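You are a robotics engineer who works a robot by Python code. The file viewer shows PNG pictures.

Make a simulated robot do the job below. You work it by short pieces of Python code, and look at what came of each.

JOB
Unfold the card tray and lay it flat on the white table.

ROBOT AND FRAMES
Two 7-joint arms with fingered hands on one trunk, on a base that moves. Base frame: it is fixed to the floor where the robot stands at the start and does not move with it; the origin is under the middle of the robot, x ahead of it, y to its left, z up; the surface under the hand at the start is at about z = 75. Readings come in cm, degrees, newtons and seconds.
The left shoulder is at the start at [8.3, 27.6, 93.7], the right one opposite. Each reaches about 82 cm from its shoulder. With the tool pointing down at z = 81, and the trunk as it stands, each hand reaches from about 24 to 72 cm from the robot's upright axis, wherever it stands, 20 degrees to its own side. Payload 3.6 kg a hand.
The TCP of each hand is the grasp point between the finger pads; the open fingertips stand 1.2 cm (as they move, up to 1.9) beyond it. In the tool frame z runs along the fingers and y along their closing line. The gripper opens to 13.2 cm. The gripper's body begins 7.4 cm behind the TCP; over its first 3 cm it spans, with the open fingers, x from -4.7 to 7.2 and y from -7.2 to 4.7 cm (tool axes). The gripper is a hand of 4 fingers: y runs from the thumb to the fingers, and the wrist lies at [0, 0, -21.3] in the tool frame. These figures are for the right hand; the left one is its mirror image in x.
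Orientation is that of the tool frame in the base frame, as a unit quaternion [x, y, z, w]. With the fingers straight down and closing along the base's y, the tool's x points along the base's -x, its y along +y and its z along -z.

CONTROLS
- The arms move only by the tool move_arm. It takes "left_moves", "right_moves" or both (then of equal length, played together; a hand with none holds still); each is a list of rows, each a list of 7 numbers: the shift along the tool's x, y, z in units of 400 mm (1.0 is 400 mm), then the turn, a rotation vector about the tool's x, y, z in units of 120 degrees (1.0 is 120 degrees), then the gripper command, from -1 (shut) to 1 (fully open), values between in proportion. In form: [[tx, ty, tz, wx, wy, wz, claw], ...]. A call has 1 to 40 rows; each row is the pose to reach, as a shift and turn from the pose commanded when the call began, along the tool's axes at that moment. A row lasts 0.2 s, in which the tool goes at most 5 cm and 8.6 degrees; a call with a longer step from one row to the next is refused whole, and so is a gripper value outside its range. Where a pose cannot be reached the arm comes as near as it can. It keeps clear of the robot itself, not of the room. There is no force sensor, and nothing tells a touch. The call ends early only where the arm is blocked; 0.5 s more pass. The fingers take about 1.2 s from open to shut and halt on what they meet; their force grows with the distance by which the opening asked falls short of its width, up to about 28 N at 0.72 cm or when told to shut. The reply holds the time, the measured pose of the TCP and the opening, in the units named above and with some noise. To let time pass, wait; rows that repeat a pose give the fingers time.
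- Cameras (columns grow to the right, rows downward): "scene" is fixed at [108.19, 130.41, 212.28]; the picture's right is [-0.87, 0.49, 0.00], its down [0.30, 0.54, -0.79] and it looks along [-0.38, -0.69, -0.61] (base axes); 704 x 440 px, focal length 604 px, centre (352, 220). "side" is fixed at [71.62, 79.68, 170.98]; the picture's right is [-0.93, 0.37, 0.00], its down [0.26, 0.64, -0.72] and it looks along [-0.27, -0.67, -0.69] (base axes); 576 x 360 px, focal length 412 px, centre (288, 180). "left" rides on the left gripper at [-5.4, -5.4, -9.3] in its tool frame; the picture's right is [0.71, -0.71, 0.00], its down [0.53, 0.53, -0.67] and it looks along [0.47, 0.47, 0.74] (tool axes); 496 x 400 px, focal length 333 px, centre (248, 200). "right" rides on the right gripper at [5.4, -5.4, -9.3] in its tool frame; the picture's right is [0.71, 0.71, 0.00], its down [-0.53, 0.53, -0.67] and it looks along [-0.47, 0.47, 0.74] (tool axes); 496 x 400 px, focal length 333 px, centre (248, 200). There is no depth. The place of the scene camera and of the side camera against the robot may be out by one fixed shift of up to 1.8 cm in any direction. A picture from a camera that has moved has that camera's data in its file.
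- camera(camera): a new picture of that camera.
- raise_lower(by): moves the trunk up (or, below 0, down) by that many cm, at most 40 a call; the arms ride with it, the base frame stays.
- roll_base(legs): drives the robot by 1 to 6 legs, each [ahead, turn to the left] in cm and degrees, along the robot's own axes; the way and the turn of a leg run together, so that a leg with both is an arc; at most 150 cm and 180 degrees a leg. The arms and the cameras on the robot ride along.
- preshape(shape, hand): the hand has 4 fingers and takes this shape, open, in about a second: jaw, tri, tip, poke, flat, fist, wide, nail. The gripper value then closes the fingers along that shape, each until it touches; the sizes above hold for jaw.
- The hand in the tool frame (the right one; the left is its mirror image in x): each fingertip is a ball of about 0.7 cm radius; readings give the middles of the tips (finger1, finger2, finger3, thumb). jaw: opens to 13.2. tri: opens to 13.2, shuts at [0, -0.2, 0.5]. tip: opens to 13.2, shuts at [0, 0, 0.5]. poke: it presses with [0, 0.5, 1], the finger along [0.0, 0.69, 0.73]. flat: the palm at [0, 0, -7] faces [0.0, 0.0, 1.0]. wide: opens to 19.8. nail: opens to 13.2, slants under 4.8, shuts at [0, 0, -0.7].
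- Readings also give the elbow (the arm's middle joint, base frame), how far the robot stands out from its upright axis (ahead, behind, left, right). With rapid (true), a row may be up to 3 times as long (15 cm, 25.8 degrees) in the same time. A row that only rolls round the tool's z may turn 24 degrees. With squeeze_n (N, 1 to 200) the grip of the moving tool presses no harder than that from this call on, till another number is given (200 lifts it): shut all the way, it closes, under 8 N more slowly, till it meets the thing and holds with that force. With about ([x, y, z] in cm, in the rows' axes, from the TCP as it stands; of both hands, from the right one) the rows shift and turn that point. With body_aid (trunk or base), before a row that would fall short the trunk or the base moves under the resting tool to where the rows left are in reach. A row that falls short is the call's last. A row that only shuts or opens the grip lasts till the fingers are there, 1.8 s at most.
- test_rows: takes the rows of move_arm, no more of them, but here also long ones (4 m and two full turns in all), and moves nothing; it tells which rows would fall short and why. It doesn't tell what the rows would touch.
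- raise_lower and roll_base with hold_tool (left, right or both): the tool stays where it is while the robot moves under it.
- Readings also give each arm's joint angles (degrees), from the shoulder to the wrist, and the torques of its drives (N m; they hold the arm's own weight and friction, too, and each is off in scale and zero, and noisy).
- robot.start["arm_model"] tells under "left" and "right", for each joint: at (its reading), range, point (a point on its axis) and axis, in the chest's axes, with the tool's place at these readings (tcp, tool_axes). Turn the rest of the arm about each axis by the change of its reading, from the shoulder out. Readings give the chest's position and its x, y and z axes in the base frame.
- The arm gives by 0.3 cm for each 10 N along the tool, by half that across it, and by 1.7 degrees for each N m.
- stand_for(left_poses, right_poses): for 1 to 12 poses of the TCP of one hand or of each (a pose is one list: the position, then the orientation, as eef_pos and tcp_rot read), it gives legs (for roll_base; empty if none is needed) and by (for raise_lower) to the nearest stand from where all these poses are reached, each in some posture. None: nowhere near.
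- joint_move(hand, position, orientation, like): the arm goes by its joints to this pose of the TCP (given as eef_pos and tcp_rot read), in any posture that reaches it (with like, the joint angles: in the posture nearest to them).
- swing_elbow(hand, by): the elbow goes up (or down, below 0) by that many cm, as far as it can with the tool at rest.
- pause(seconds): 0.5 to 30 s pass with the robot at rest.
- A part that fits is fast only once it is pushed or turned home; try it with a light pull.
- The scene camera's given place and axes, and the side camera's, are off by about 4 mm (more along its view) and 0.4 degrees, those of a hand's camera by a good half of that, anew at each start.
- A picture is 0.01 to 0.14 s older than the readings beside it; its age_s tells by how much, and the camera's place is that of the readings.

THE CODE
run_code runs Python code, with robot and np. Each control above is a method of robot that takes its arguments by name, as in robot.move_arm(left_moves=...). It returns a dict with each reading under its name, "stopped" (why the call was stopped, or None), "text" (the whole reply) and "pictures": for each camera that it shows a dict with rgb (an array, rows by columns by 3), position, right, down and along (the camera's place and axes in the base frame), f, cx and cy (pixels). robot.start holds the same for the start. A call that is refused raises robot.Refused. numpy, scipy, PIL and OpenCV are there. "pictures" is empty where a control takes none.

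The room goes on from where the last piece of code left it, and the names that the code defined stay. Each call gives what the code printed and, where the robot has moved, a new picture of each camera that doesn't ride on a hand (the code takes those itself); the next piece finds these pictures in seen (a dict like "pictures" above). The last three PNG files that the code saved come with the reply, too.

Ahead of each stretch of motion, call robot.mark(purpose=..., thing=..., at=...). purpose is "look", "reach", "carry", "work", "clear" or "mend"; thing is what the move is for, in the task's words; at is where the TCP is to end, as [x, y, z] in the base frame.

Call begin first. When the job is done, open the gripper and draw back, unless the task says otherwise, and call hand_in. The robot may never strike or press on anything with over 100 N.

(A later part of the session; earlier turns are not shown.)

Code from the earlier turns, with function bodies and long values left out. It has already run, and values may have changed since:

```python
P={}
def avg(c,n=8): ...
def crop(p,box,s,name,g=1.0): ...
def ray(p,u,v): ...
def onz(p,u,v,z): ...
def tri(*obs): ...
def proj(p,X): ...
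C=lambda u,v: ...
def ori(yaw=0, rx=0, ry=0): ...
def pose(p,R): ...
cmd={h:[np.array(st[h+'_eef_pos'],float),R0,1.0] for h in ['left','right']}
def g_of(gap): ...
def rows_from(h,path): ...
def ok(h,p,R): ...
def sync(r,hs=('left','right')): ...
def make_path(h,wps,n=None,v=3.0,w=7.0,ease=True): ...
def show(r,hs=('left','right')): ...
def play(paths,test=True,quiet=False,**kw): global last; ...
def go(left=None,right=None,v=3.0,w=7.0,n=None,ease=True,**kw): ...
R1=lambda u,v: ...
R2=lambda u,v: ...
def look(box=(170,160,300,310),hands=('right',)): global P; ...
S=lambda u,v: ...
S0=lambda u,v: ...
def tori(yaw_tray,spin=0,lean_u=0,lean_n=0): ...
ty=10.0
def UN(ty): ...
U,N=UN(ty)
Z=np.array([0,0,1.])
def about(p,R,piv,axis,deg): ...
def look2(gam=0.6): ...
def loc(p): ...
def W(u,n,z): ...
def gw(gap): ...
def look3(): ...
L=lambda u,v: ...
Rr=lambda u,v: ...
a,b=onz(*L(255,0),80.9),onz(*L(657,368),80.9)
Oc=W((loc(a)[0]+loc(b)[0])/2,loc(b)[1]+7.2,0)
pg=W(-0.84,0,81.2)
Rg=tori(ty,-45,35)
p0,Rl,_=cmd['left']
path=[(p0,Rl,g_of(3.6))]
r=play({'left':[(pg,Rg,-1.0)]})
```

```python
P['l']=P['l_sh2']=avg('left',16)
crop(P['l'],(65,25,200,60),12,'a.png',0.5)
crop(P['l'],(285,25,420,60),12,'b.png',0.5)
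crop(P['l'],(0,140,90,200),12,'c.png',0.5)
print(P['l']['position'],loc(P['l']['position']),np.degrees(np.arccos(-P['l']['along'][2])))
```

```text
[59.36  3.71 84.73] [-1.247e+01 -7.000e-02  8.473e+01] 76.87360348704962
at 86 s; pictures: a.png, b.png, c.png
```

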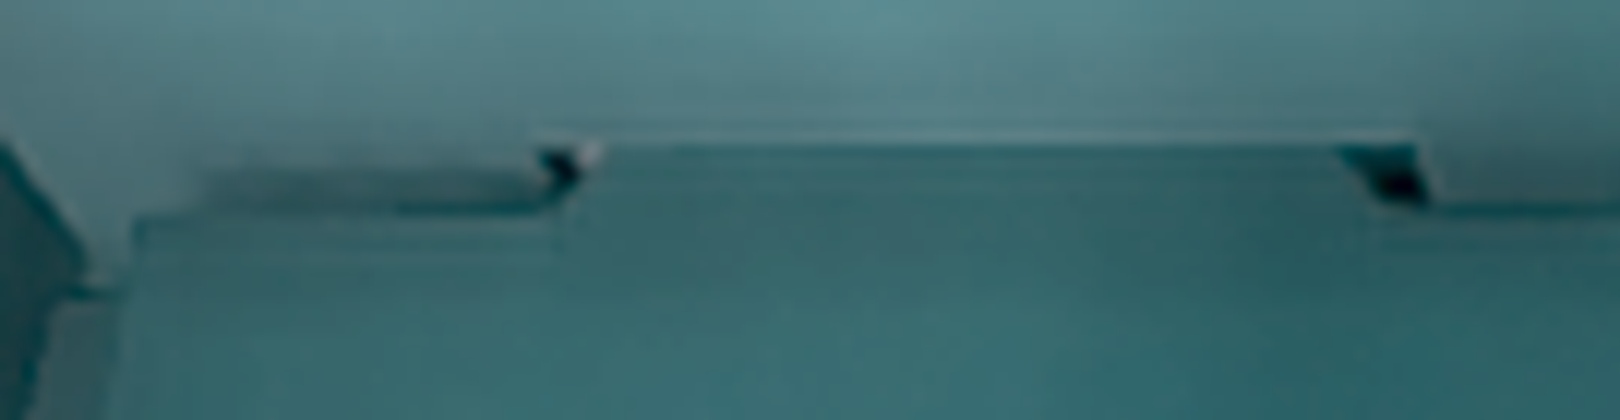

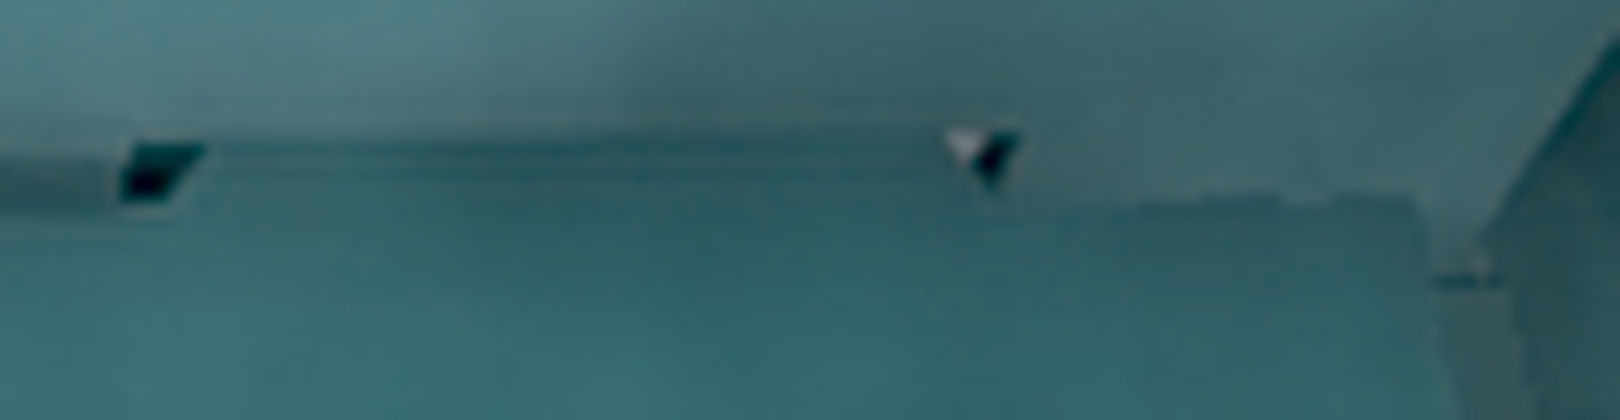

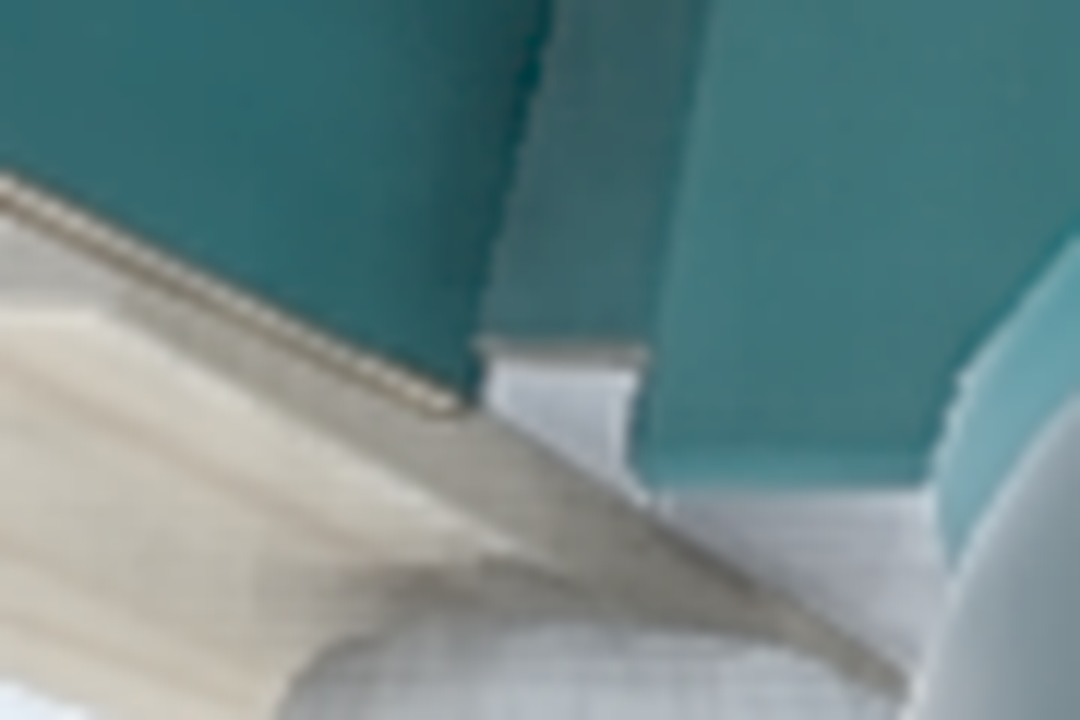

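```python
robot.mark(purpose='work',thing='card tray end wall',at=W(-0.2,0,81.3).round(1).tolist())
piv=W(0,0,81.05)
pr=W(-23,0.8,77.25)
lp_=[];rp_=[]
for k,(a,du) in enumerate([(1,0),(4,0.03),(9,0.1),(15,0.22),(20,0.35),(24,0.46),(25,0.5)]):
    p,R=about(pg,Rg,piv,N,-a); lp_.append((p+du*U-0.2*a/25*Z,R,-1.0))
    rp_.append((pr+Z*max(0,0.2-0.2*k),cmd['right'][1],cmd['right'][2]))
r=play({'left':lp_,'right':rp_}); print(r['left_fingertips'])
look3(); crop(P['r'],(155,250,345,340),8,'b.png',0.55)
```

```text
left pos [57.2  15.59 81.68] err [-0.1  -0.22  0.34] rot err [-0.3  0.1 -0.3] gap 1.45
   tips [[58.22, 14.89, 81.21], [57.82, 16.63, 81.41], [56.29, 16.28, 81.43], [56.59, 14.85, 81.18]]
   q [123.4, 48.6, -99.7, 93.4, -65.6, 85.7, -62.0] tau [11.4, 3.98, 3.2, -1.78, -0.08, 0.73, -0.02] elbow [42.5, 36.06, 108.44]
right pos [61.91 -6.44 77.9 ] err [-0.13  0.07  0.65] rot err [-0.5  0.1 -0.3] gap 8.97
   tips [[58.82, -10.25, 76.15], [57.79, -3.55, 78.72], [64.81, -2.34, 78.67], [65.98, -9.0, 76.13]]
   q [98.7, 44.1, -72.9, 81.5, -70.2, 75.7, 92.1] tau [10.64, 5.98, 1.7, -1.7, -1.23, -0.04, -0.17] elbow [45.79, -37.15, 96.82]
t 87.6 stopped: None
[[-1.29, -0.03, 0.31], [0.05, 1.17, 0.42], [1.1, 0.0, 0.39], [0.02, -1.01, 0.39]]
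at 88 s; pictures: scene, side, a.png, c.png, b.png
```

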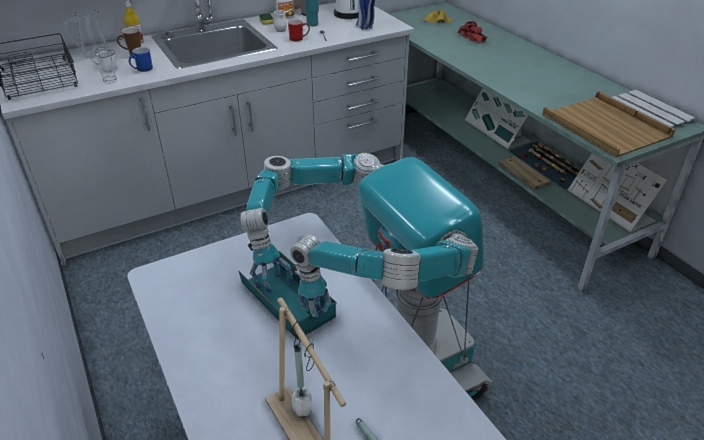

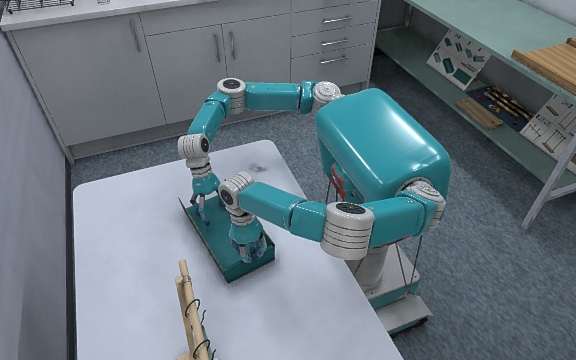

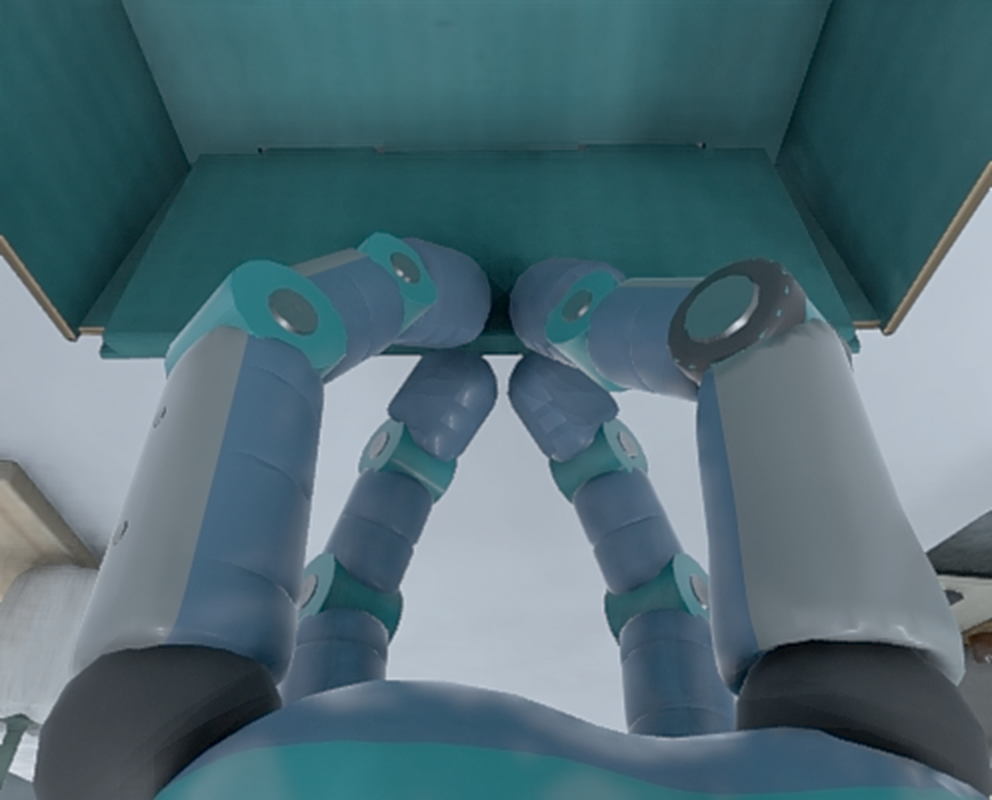

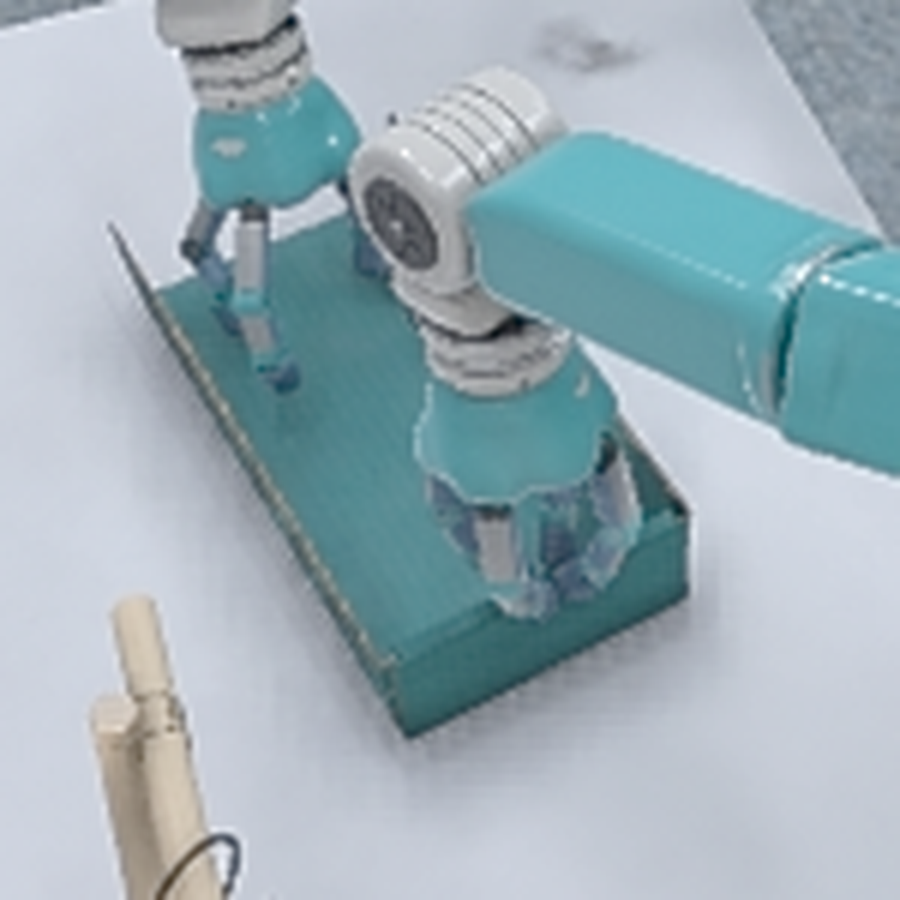

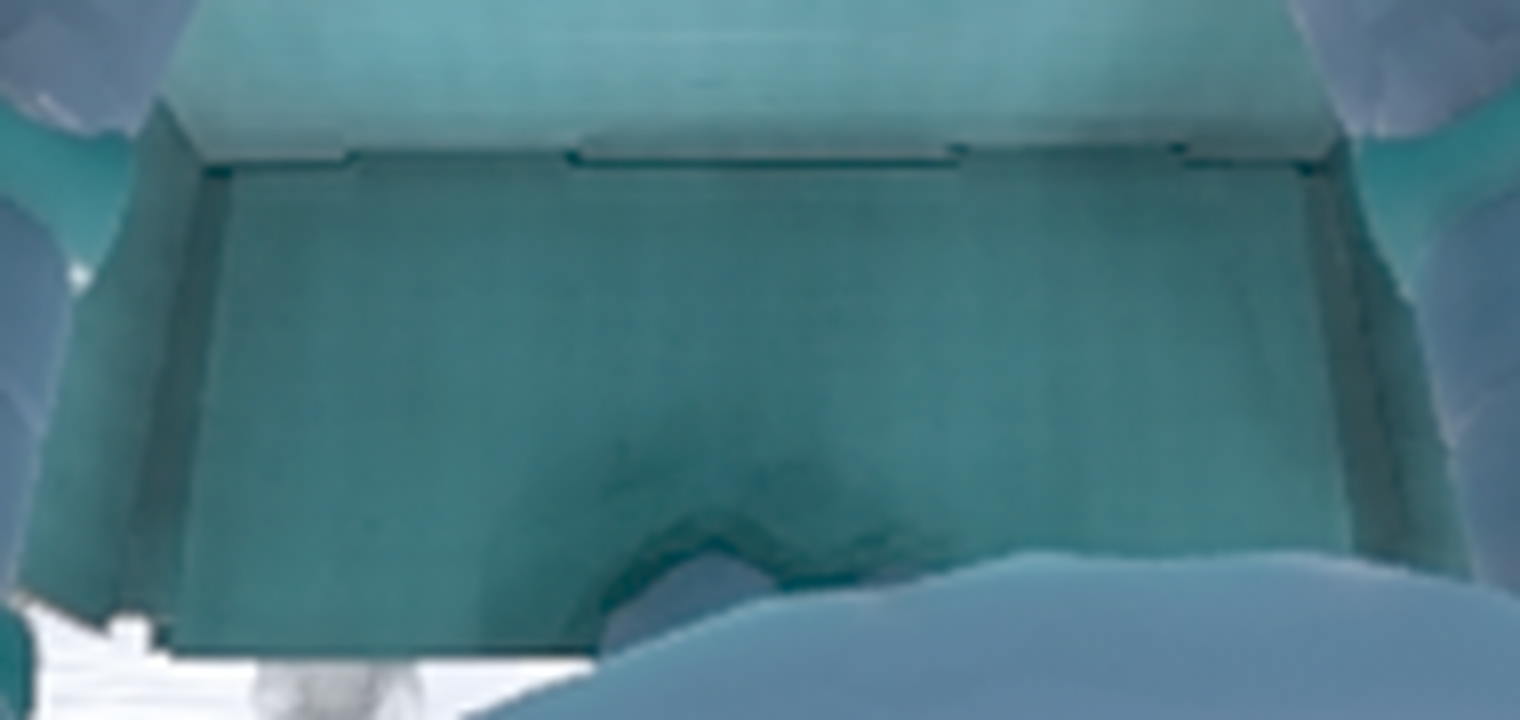

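```python
L=lambda u,v:(P['l'],u/2,v/2)
print('far top',[loc(onz(*L(*uv),80.9)).tolist() for uv in [(3,240),(73,336)]],'near top',[loc(onz(*L(*uv),80.9)).tolist() for uv in [(990,168),(889,332)]])
print('far foot',[loc(onz(*L(*uv),75.3)).tolist() for uv in [(124,0),(191,165)]],'near foot',[loc(onz(*L(*uv),75.3)).tolist() for uv in [(832,0),(776,163)]])
for u in [-9,-10,-12]:
  for n,z,ln in [(7.7,80.4,0),(10,79.5,0),(12,77,0),(12,77,20)]:
    t=robot.test_rows(left_moves=rows_from('left',[(W(u,n,z),tori(ty,-45,0,ln),0)]),right_moves=rows_from('right',[(W(u,-n,z),tori(ty,45,0,-ln),0)]))['text']
    print(u,n,z,ln,t.split('\n')[0][:230])
```

```text
far top [[-2.49, 7.81, 80.9], [-0.24, 7.8, 80.9]] near top [[-3.72, -7.48, 80.9], [-0.26, -7.58, 80.9]]
far foot [[-3.94, 7.13, 75.3], [-0.31, 7.13, 75.3]] near foot [[-3.87, -6.85, 75.3], [-0.29, -6.91, 75.3]]
-9 7.7 80.4 0 every row is in reach
-9 10 79.5 0 every row is in reach
-9 12 77 0 every row is in reach
-9 12 77 20 every row is in reach
-10 7.7 80.4 0 every row is in reach
-10 10 79.5 0 every row is in reach
-10 12 77 0 every row is in reach
-10 12 77 20 every row is in reach
-12 7.7 80.4 0 every row is in reach
-12 10 79.5 0 every row is in reach
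-12 12 77 0 every row is in reach
-12 12 77 20 every row is in reach
at 88 s; pictures: scene, side
```

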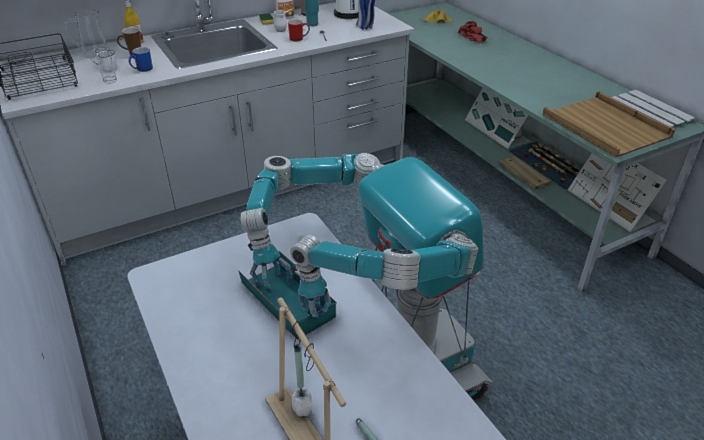

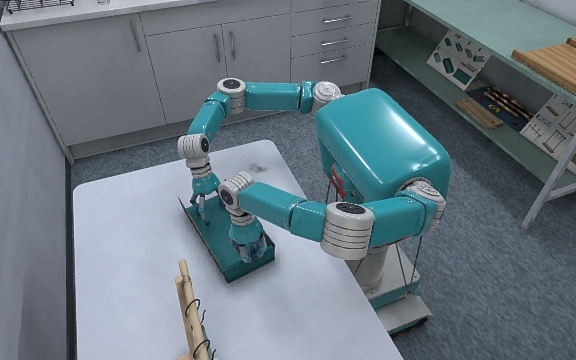

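```python
O=W(0,0.12,0)
ug=-11
robot.mark(purpose='reach',thing='card tray long walls',at=W(ug,7.6,80.3).round(1).tolist())
p0,Rl,_=cmd['left']
r=play({'left':[(p0,Rl,g_of(3.6))],'right':[(cmd['right'][0]+0.6*Z,cmd['right'][1],cmd['right'][2])]},quiet=True)
RL,RR=tori(ty,-45),tori(ty,45)
r=go(left=[(W(-0.8,0.5,84),RL,g_of(4)),(W(-5,6.5,84.5),RL,g_of(4.5)),(W(ug,7.6,83.3),RL,g_of(4.5)),(W(ug,7.6,80.3),RL,g_of(4.5))],
     right=[(W(-22,0,82.5),tori(ty,45,12),gw(6)),(W(-17,-6,84.5),RR,gw(4.8)),(W(ug,-7.6,83.3),RR,gw(4.8)),(W(ug,-7.6,80.3),RR,gw(4.8))],v=2.0)
look3()
```

```text
left pos [66.72  6.47 80.47] err [-0.06 -0.04  0.17] rot err [ 0.2  0.2 -0.2] gap 4.41
   tips [[69.08, 4.79, 79.94], [68.39, 8.84, 80.01], [64.32, 8.16, 79.93], [65.05, 4.14, 80.02]]
   q [116.7, 28.7, -94.3, 57.1, -64.9, 85.2, -75.8] tau [16.66, 5.71, 4.97, -2.05, 0.08, -0.07, -0.02] elbow [46.07, 26.32, 103.13]
right pos [51.94  3.74 80.39] err [ 0.13 -0.13  0.09] rot err [-0.1 -0.1 -0.2] gap 4.69
   tips [[50.14, 1.35, 79.87], [49.47, 5.52, 79.92], [53.72, 6.24, 79.91], [54.45, 1.99, 79.91]]
   q [116.4, 24.9, -80.7, 85.3, -72.9, 85.8, 119.1] tau [14.07, 6.67, 5.61, -1.9, -0.04, -0.06, -0.05] elbow [45.91, -24.16, 103.38]
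t 91.8 stopped: None
at 92 s; pictures: scene, side, a.png, b.png, c.png
```

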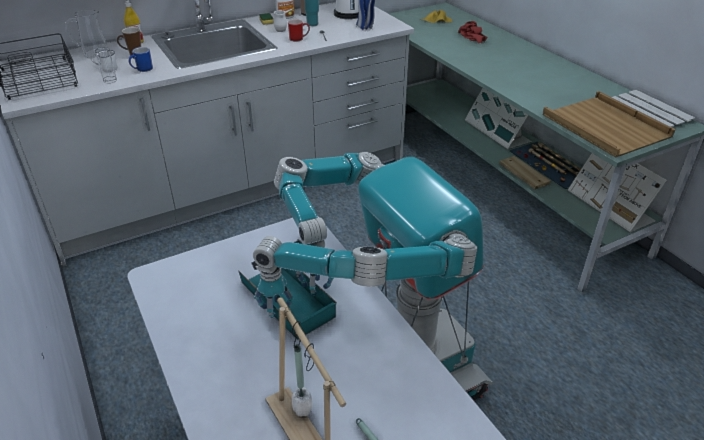

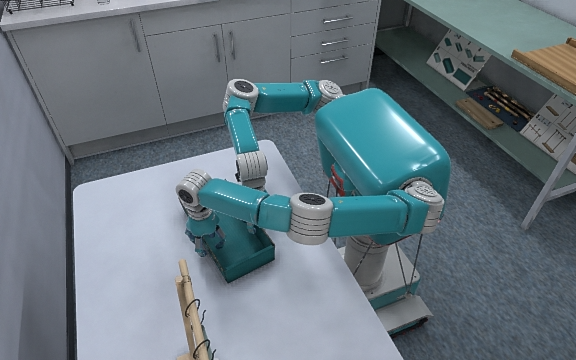

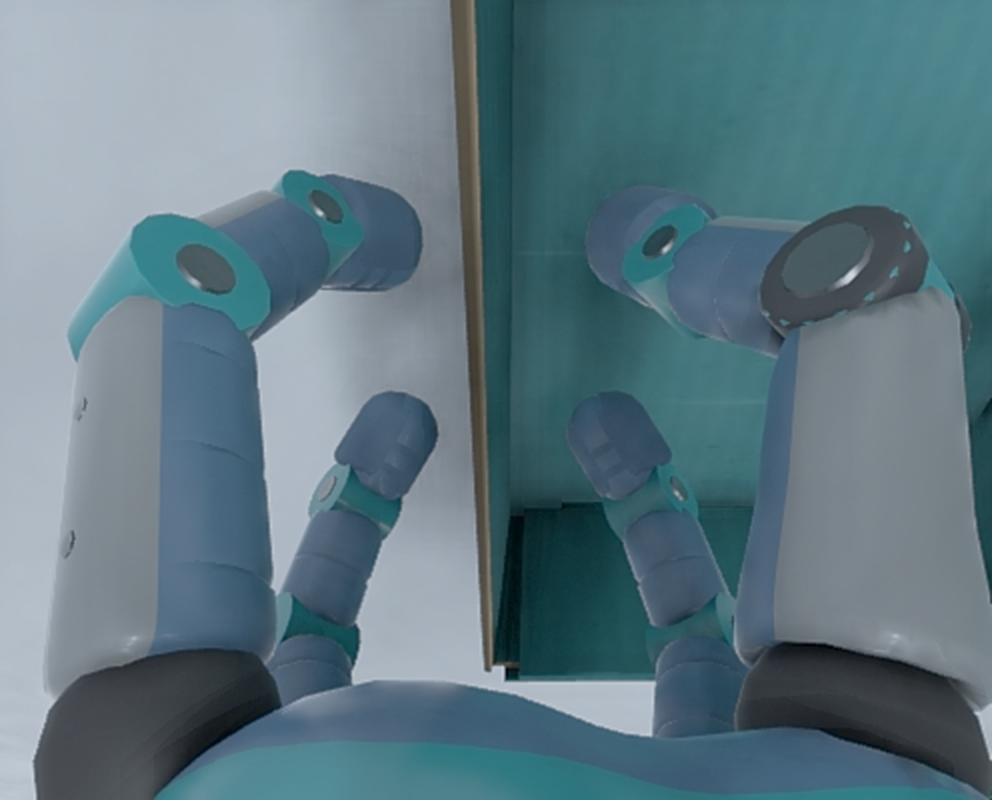

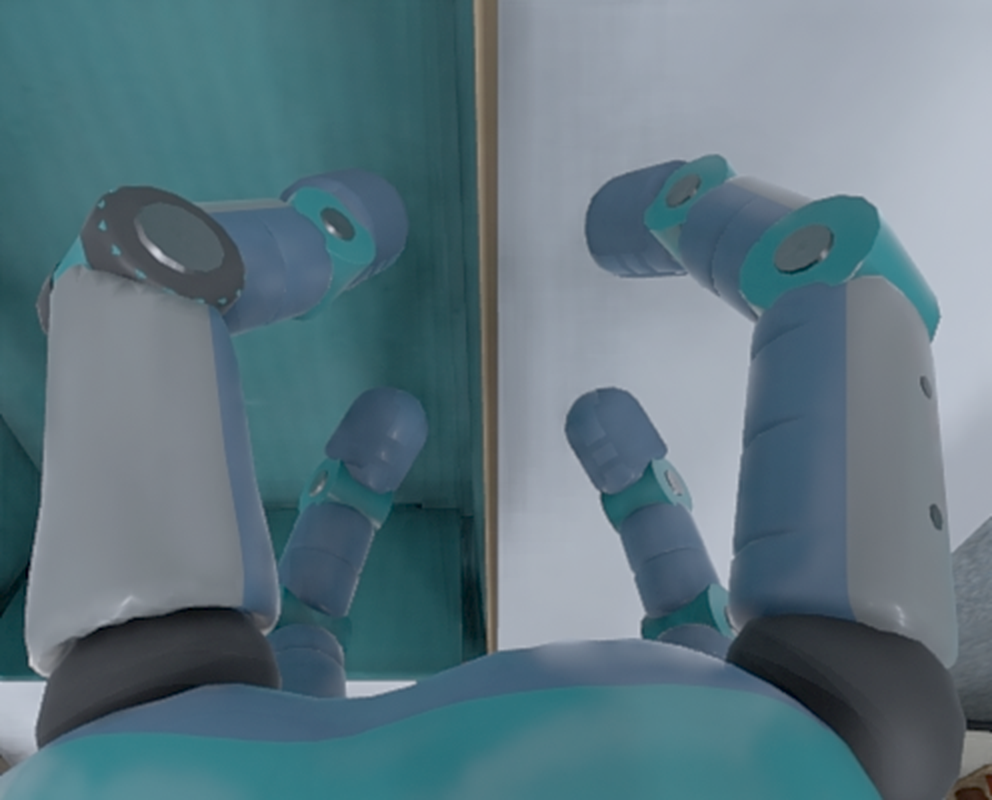

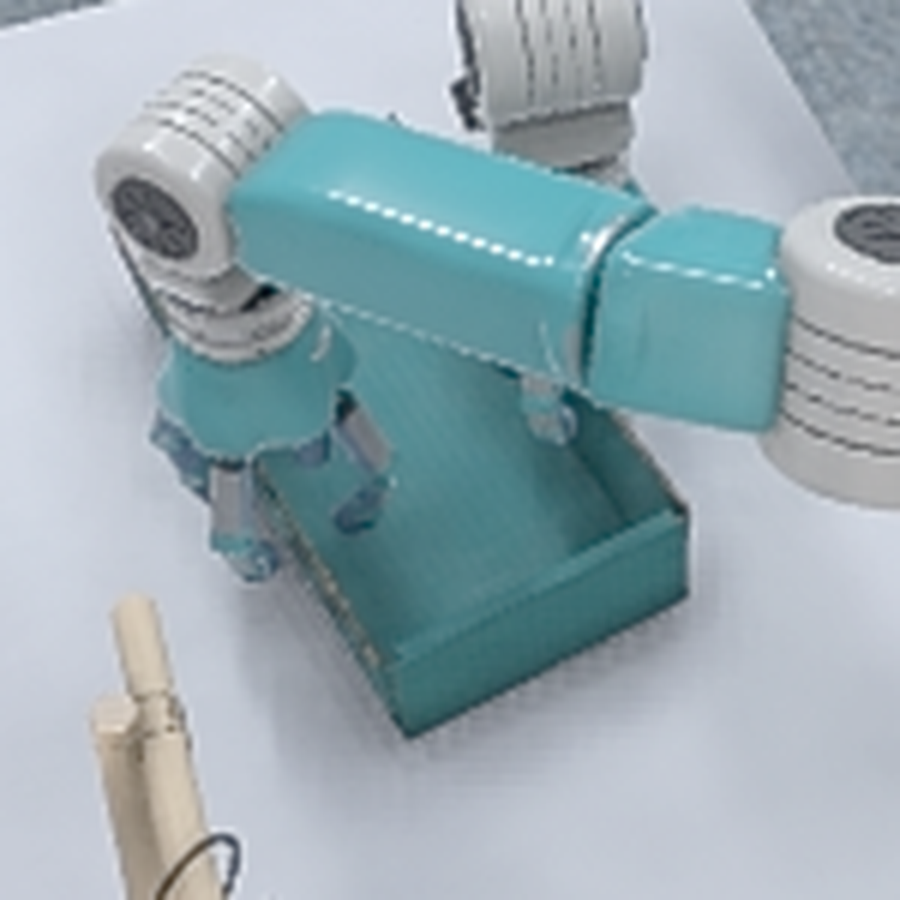

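```python
robot.mark(purpose='work',thing='card tray long walls',at=W(ug,8.7,80.2).round(1).tolist())
nl,nr=7.85,-7.6
r=play({'left':[(W(ug,7.75,80.3),RL,0.0-0.6),(W(ug,nl,80.3),RL,-0.8),(W(ug,nl,80.3),RL,-1.0)],'right':[(W(ug,nr,80.3),RR,-0.7),(W(ug,nr+0.0,80.3),RR,-0.87),(W(ug,nr,80.3),RR,-1.0)]})
print(r['left_fingertips'],r['right_fingertips'])
def pull(d,n=5):
    dz=-0.12*d-0.1*d*d*0.5
    return go(left=[(W(ug,nl+d,80.3+dz),RL,-1.0)],right=[(W(ug,nr-d,80.3+dz),RR,-1.0)],n=n)
r=pull(0.8); print(r['left_fingertips'],r['right_fingertips'])
look3()
```

```text
left pos [66.94  6.58 80.48] err [-0.08  0.03  0.18] rot err [ 0.1  0.1 -0.1] gap 1.43
   tips [[67.53, 6.23, 80.32], [67.33, 7.16, 80.25], [66.23, 7.14, 80.3], [66.5, 6.02, 80.29]]
   q [116.6, 28.7, -94.2, 56.7, -64.9, 85.3, -75.9] tau [16.99, 5.49, 4.86, -1.92, -0.11, -0.14, -0.02] elbow [45.93, 26.5, 103.22]
right pos [51.86  3.82 80.31] err [ 0.05 -0.05  0.01] rot err [-0.  -0.2 -0.3] gap 1.41
   tips [[51.47, 3.23, 80.1], [51.18, 4.21, 80.14], [52.42, 4.52, 80.03], [52.48, 3.32, 80.11]]
   q [116.5, 25.1, -80.6, 85.6, -73.1, 85.6, 119.3] tau [14.21, 6.42, 5.23, -1.66, 0.18, 0.22, -0.05] elbow [46.01, -24.68, 103.17]
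t 94.1 stopped: None
[[-0.68, 0.05, 0.16], [0.01, 0.7, 0.23], [0.9, 0.05, 0.18], [0.04, -0.71, 0.19]] [[0.71, -0.02, 0.21], [0.07, 0.78, 0.17], [-0.89, -0.05, 0.28], [0.05, -0.79, 0.2]]
left pos [67.06  6.31 80.28] err [-0.75 -0.38  0.11] rot err [ 0.1  1.1 -0.3] gap 1.43
   tips [[67.64, 5.96, 80.11], [67.45, 6.89, 80.04], [66.22, 6.86, 80.1], [66.61, 5.75, 80.1]]
   q [116.2, 27.4, -94.0, 54.2, -64.4, 86.3, -77.4] tau [16.63, 10.53, 2.36, -7.37, -3.6, -2.68, -0.14] elbow [45.99, 26.02, 102.53]
right pos [51.78  3.63 80.42] err [ 0.76 -0.1   0.25] rot err [ 0.3 -0.9 -0.6] gap 1.42
   tips [[51.39, 3.04, 80.2], [51.23, 4.05, 80.2], [52.34, 4.33, 80.15], [52.4, 3.13, 80.23]]
   q [116.4, 25.7, -80.6, 86.8, -73.8, 84.9, 120.3] tau [12.88, 0.96, 6.5, 4.09, 4.18, 1.11, -0.07] elbow [45.85, -25.05, 103.54]
t 95.4 stopped: None
[[-0.68, 0.05, 0.16], [0.01, 0.7, 0.23], [1.0, -0.03, 0.2], [0.04, -0.71, 0.19]] [[0.71, -0.02, 0.21], [-0.02, 0.7, 0.21], [-0.89, -0.05, 0.28], [0.05, -0.79, 0.2]]
at 95 s; pictures: scene, side, a.png, b.png, c.png
```

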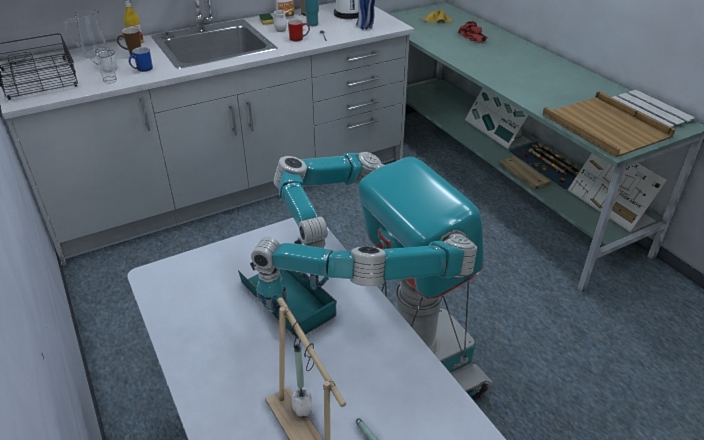

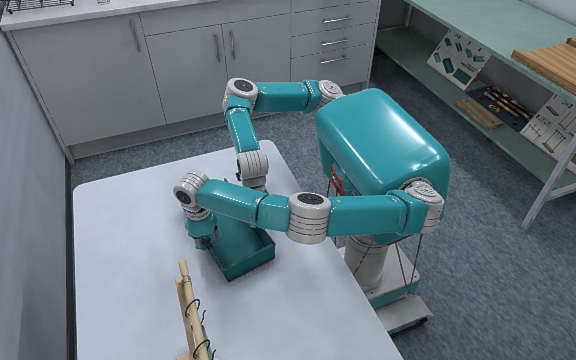

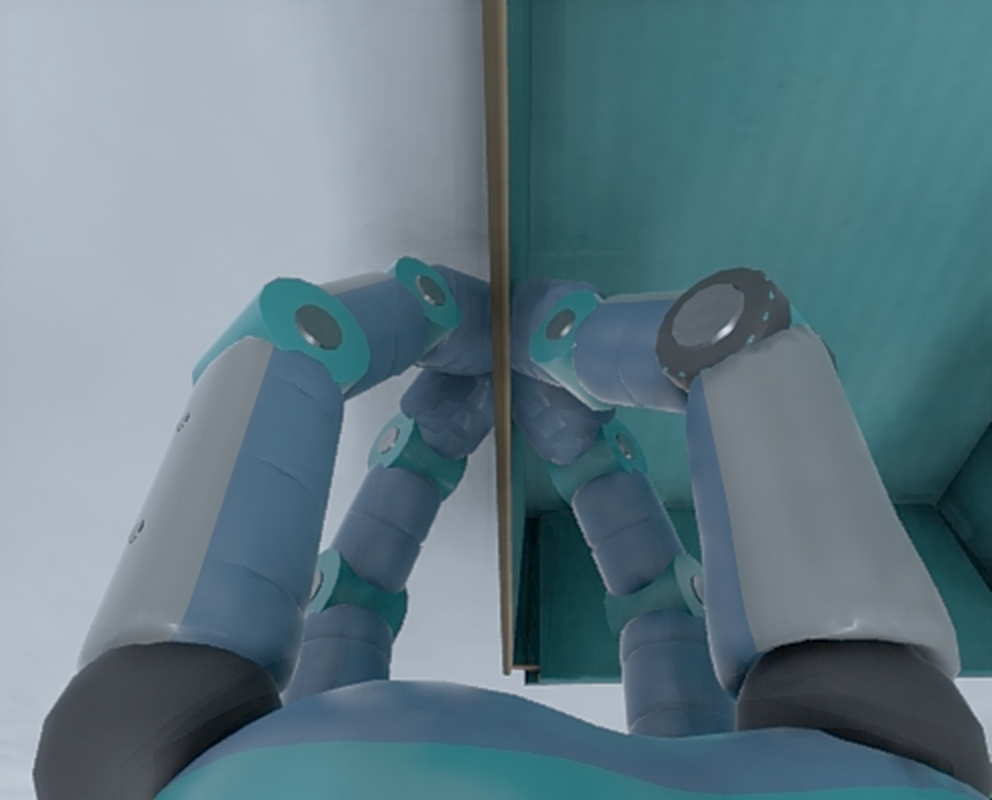

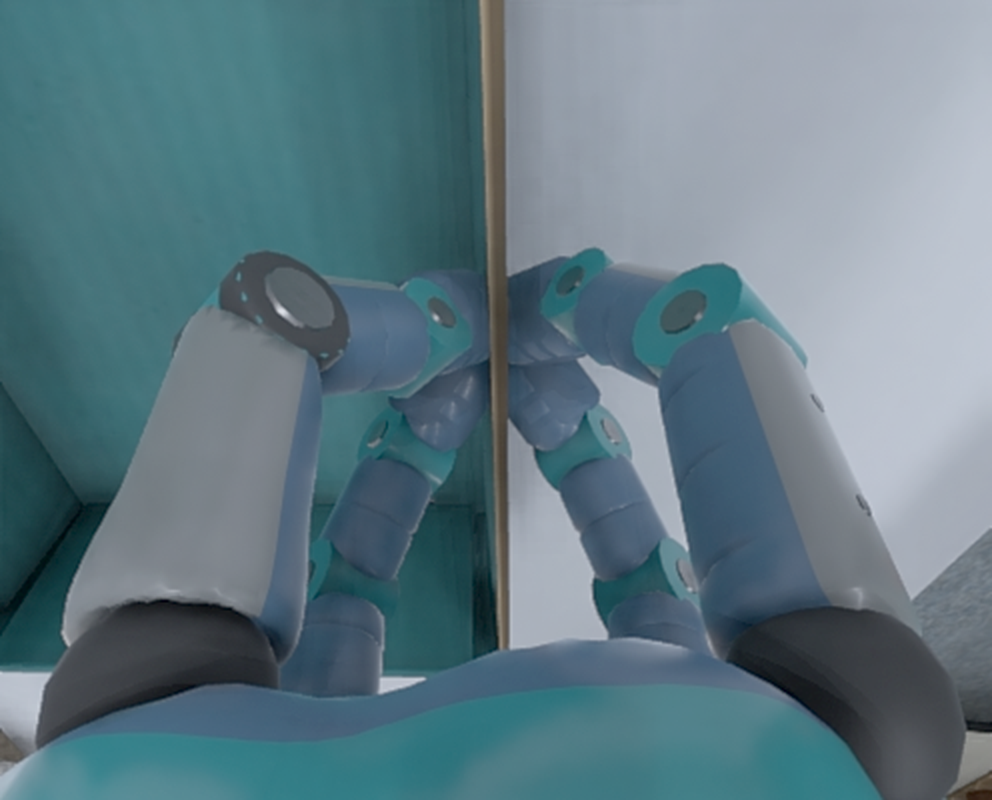

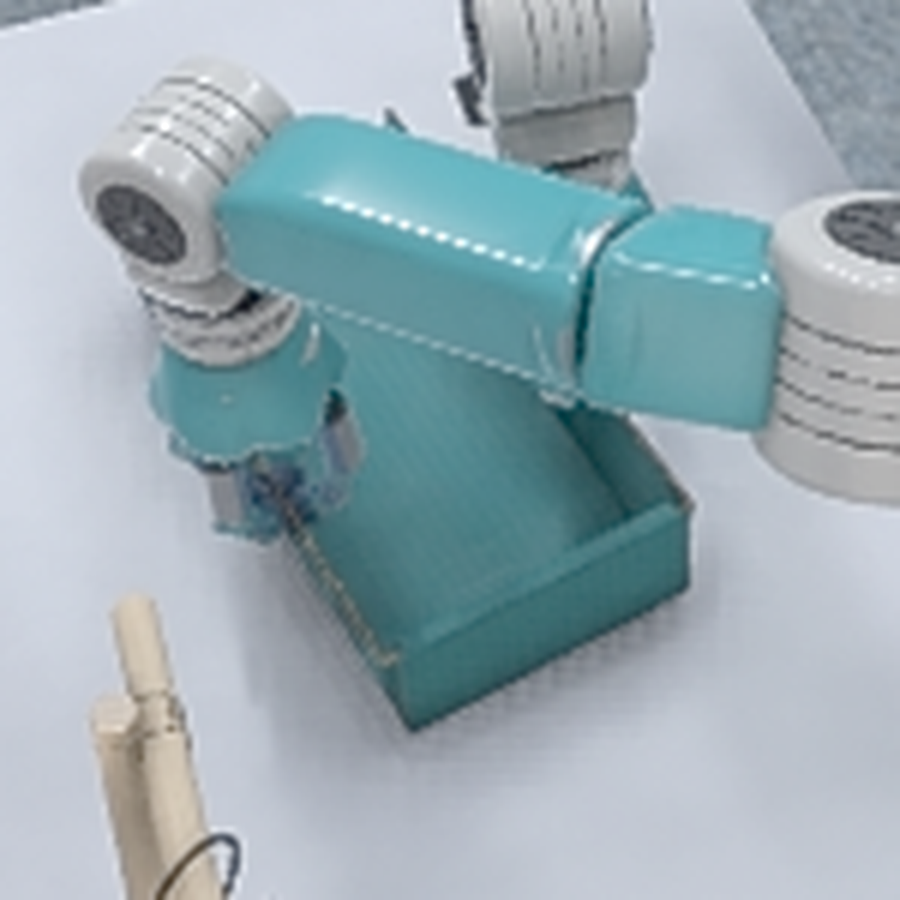

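```python
P['l']=avg('left',12);P['r']=avg('right',12);P['s']=avg('side',12)
crop(P['l'],(240,240,300,350),9,'a.png',0.45)
crop(P['r'],(195,235,265,345),9,'b.png',0.45)
crop(P['s'],(215,232,285,290),14,'c.png',0.55)
```

```text
at 95 s; pictures: a.png, b.png, c.png
```

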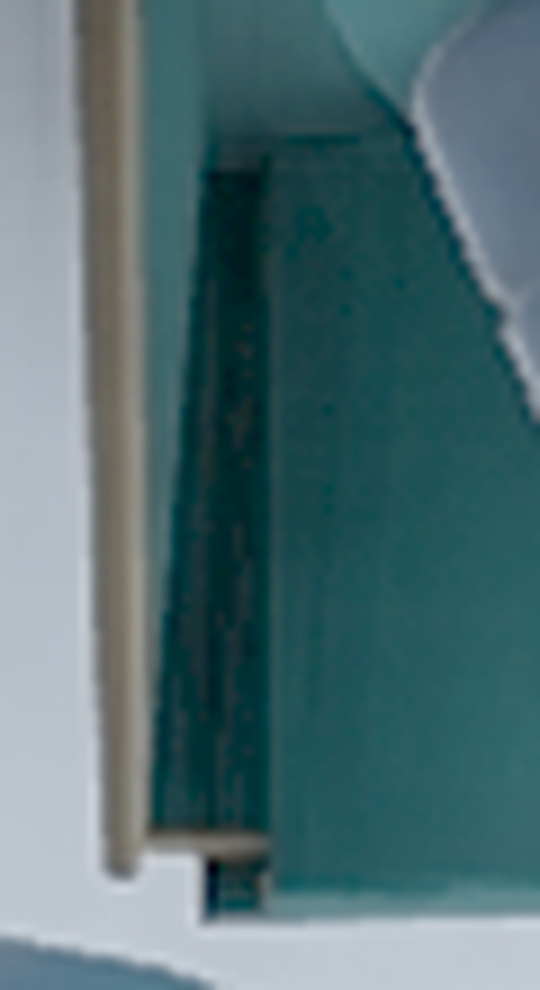

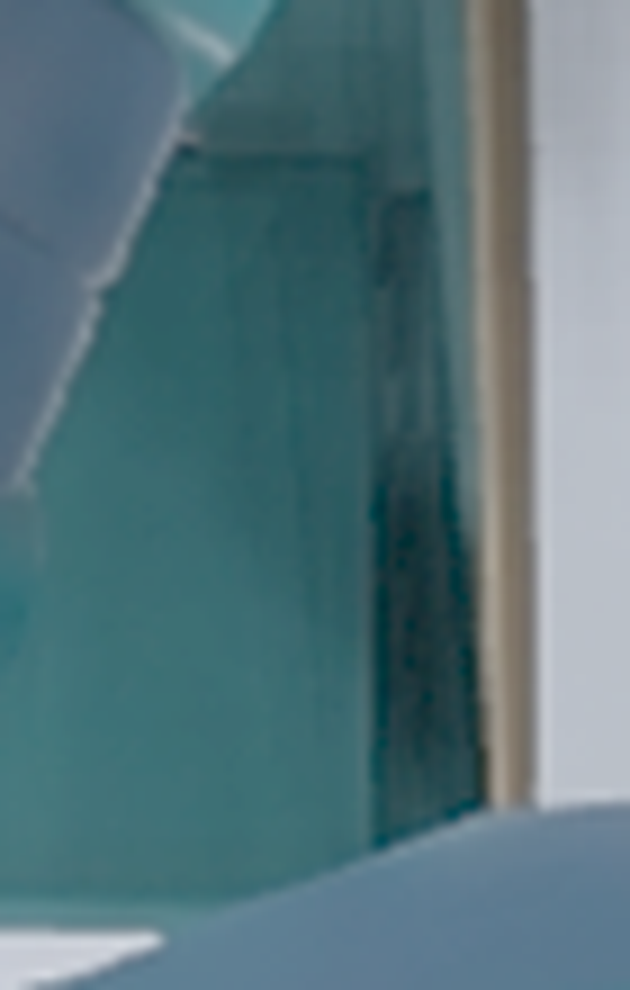

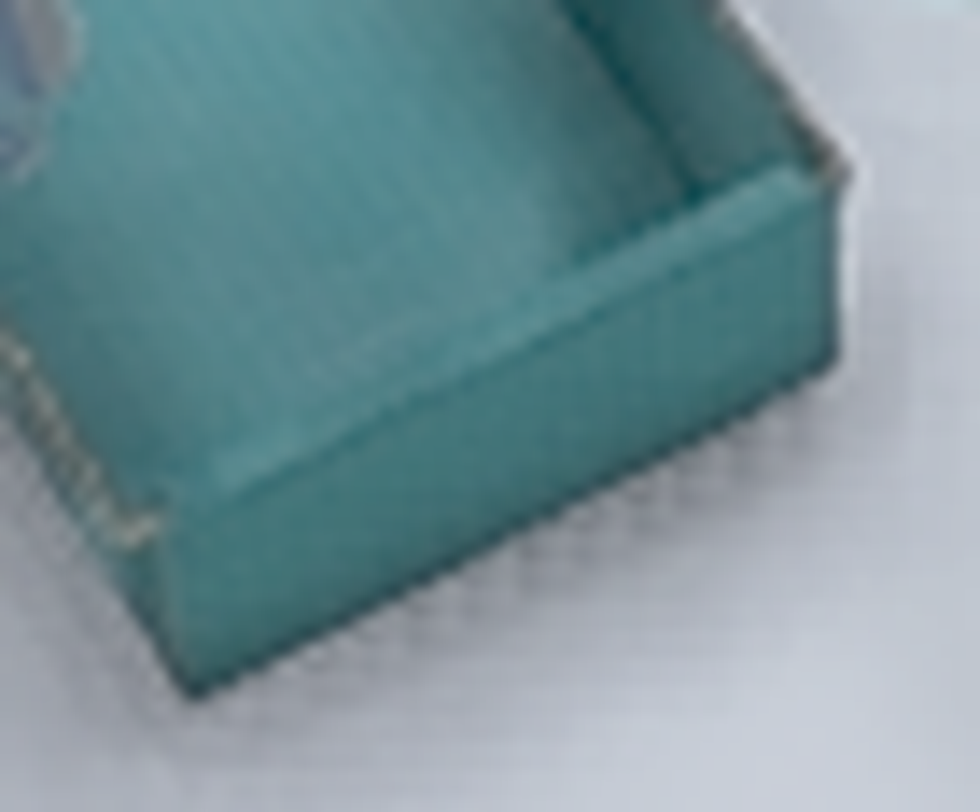

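```python
r=pull(1.2,4); print(r['left_fingertips'],r['right_fingertips'])
P['l']=avg('left',6);P['r']=avg('right',6);P['s']=avg('side',6)
crop(P['l'],(240,230,496,350),5,'a.png',0.45)
crop(P['l'],(240,240,300,350),9,'b.png',0.45)
crop(P['s'],(215,232,285,290),14,'c.png',0.55)
```

```text
left pos [67.1   6.23 80.3 ] err [-1.1  -0.53  0.22] rot err [ 0.   1.6 -0.5] gap 1.43
   tips [[67.68, 5.88, 80.12], [67.49, 6.81, 80.06], [66.26, 6.79, 80.12], [66.65, 5.68, 80.12]]
   q [116.1, 26.8, -93.9, 53.1, -64.2, 86.9, -78.1] tau [15.48, 12.91, 0.87, -9.41, -5.09, -3.98, -0.18] elbow [45.96, 25.73, 102.68]
right pos [51.59  3.63 80.27] err [ 0.97 -0.03  0.19] rot err [ 0.6 -1.4 -0.9] gap 1.44
   tips [[51.2, 3.05, 80.04], [51.04, 4.06, 80.05], [52.16, 4.32, 80.01], [52.26, 3.14, 80.15]]
   q [116.4, 26.0, -80.7, 87.5, -74.1, 84.7, 121.0] tau [12.93, -2.23, 6.9, 7.4, 6.32, 1.68, -0.11] elbow [45.97, -25.14, 103.17]
t 96.4 stopped: None
[[-0.68, 0.05, 0.16], [0.01, 0.7, 0.23], [1.0, -0.03, 0.2], [0.04, -0.71, 0.19]] [[0.71, -0.02, 0.21], [-0.02, 0.7, 0.21], [-0.89, -0.05, 0.28], [0.01, -0.83, 0.13]]
at 96 s; pictures: scene, side, a.png, b.png, c.png
```

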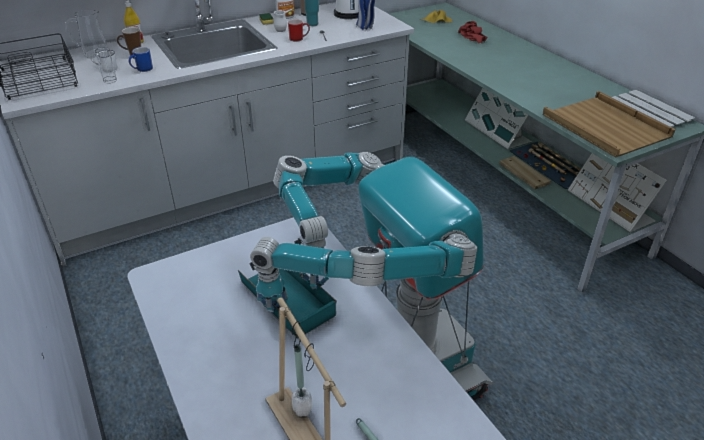

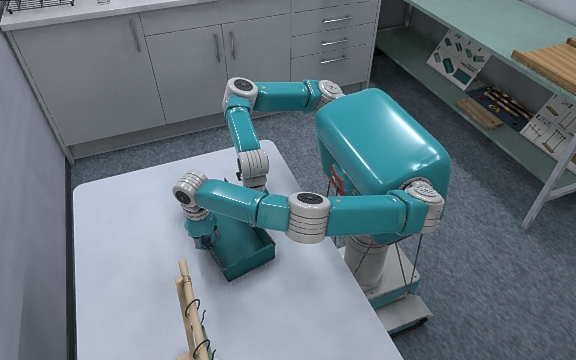

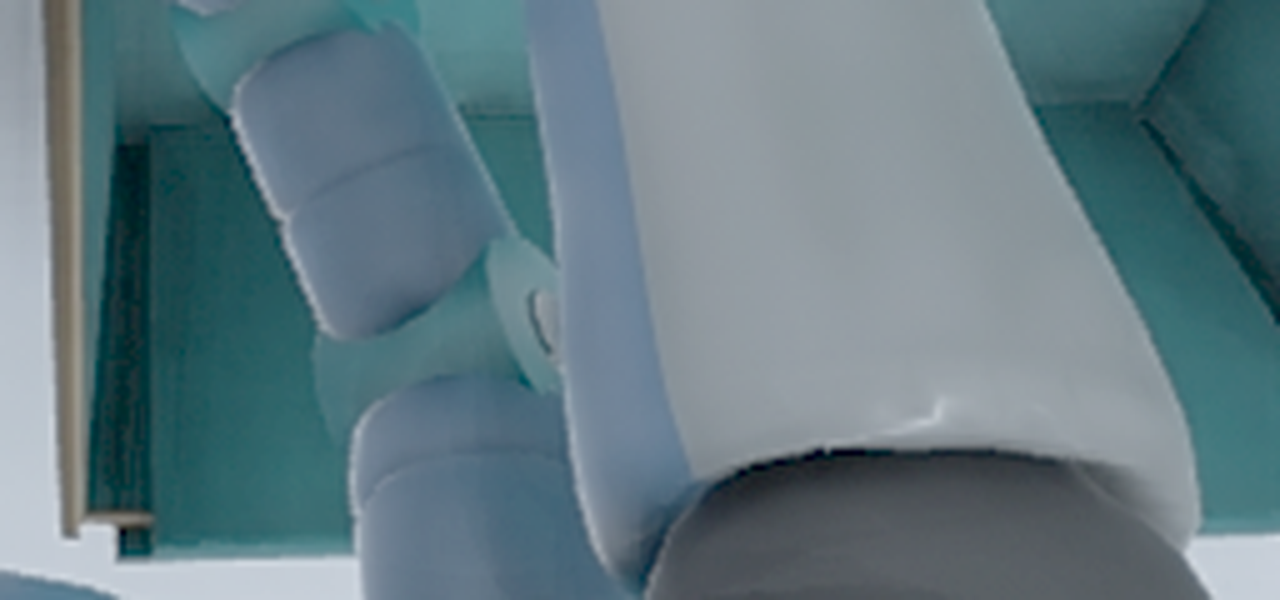

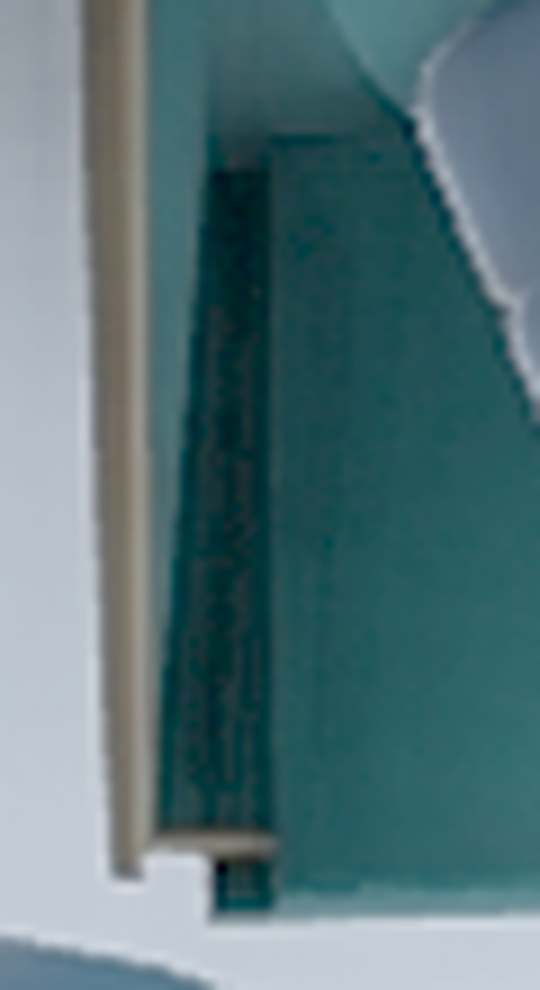

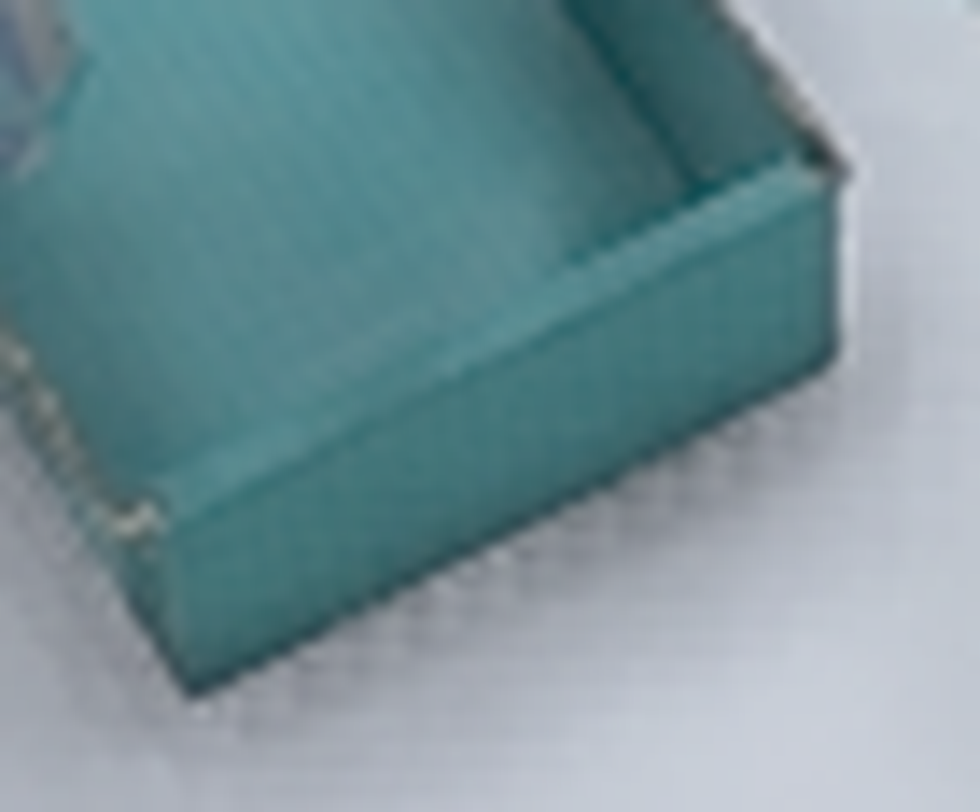

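```python
l30=P['l']
robot.mark(purpose='work',thing='card tray long walls',at=W(ug,nl-0.4,80.35).round(1).tolist())
r=pull(-0.4,6)
P['l']=avg('left',8);P['r']=avg('right',8)
crop(P['l'],(240,230,496,350),5,'a.png',0.45)
crop(P['l'],(240,240,300,350),9,'b.png',0.45)
crop(P['r'],(195,235,265,345),9,'c.png',0.45)
```

```text
left pos [66.77  6.66 80.57] err [0.14 0.18 0.23] rot err [-0.1 -0.3  0.2] gap 1.43
   tips [[67.36, 6.31, 80.41], [67.16, 7.24, 80.34], [66.02, 7.16, 80.32], [66.33, 6.1, 80.38]]
   q [116.7, 29.4, -94.0, 58.3, -65.4, 84.8, -74.9] tau [17.14, 4.13, 5.52, -0.3, 0.94, 0.47, -0.01] elbow [46.1, 26.78, 103.47]
right pos [51.9   3.81 80.47] err [-0.3  -0.13  0.13] rot err [-0.1  0.4  0. ] gap 1.46
   tips [[51.51, 3.22, 80.26], [51.34, 4.23, 80.26], [52.45, 4.51, 80.19], [52.5, 3.38, 80.36]]
   q [116.4, 24.8, -80.5, 84.6, -72.7, 86.0, 118.3] tau [14.48, 7.27, 5.13, -3.44, -0.99, -0.25, -0.05] elbow [46.05, -24.59, 103.34]
t 97.9 stopped: None
at 98 s; pictures: scene, side, a.png, b.png, c.png
```

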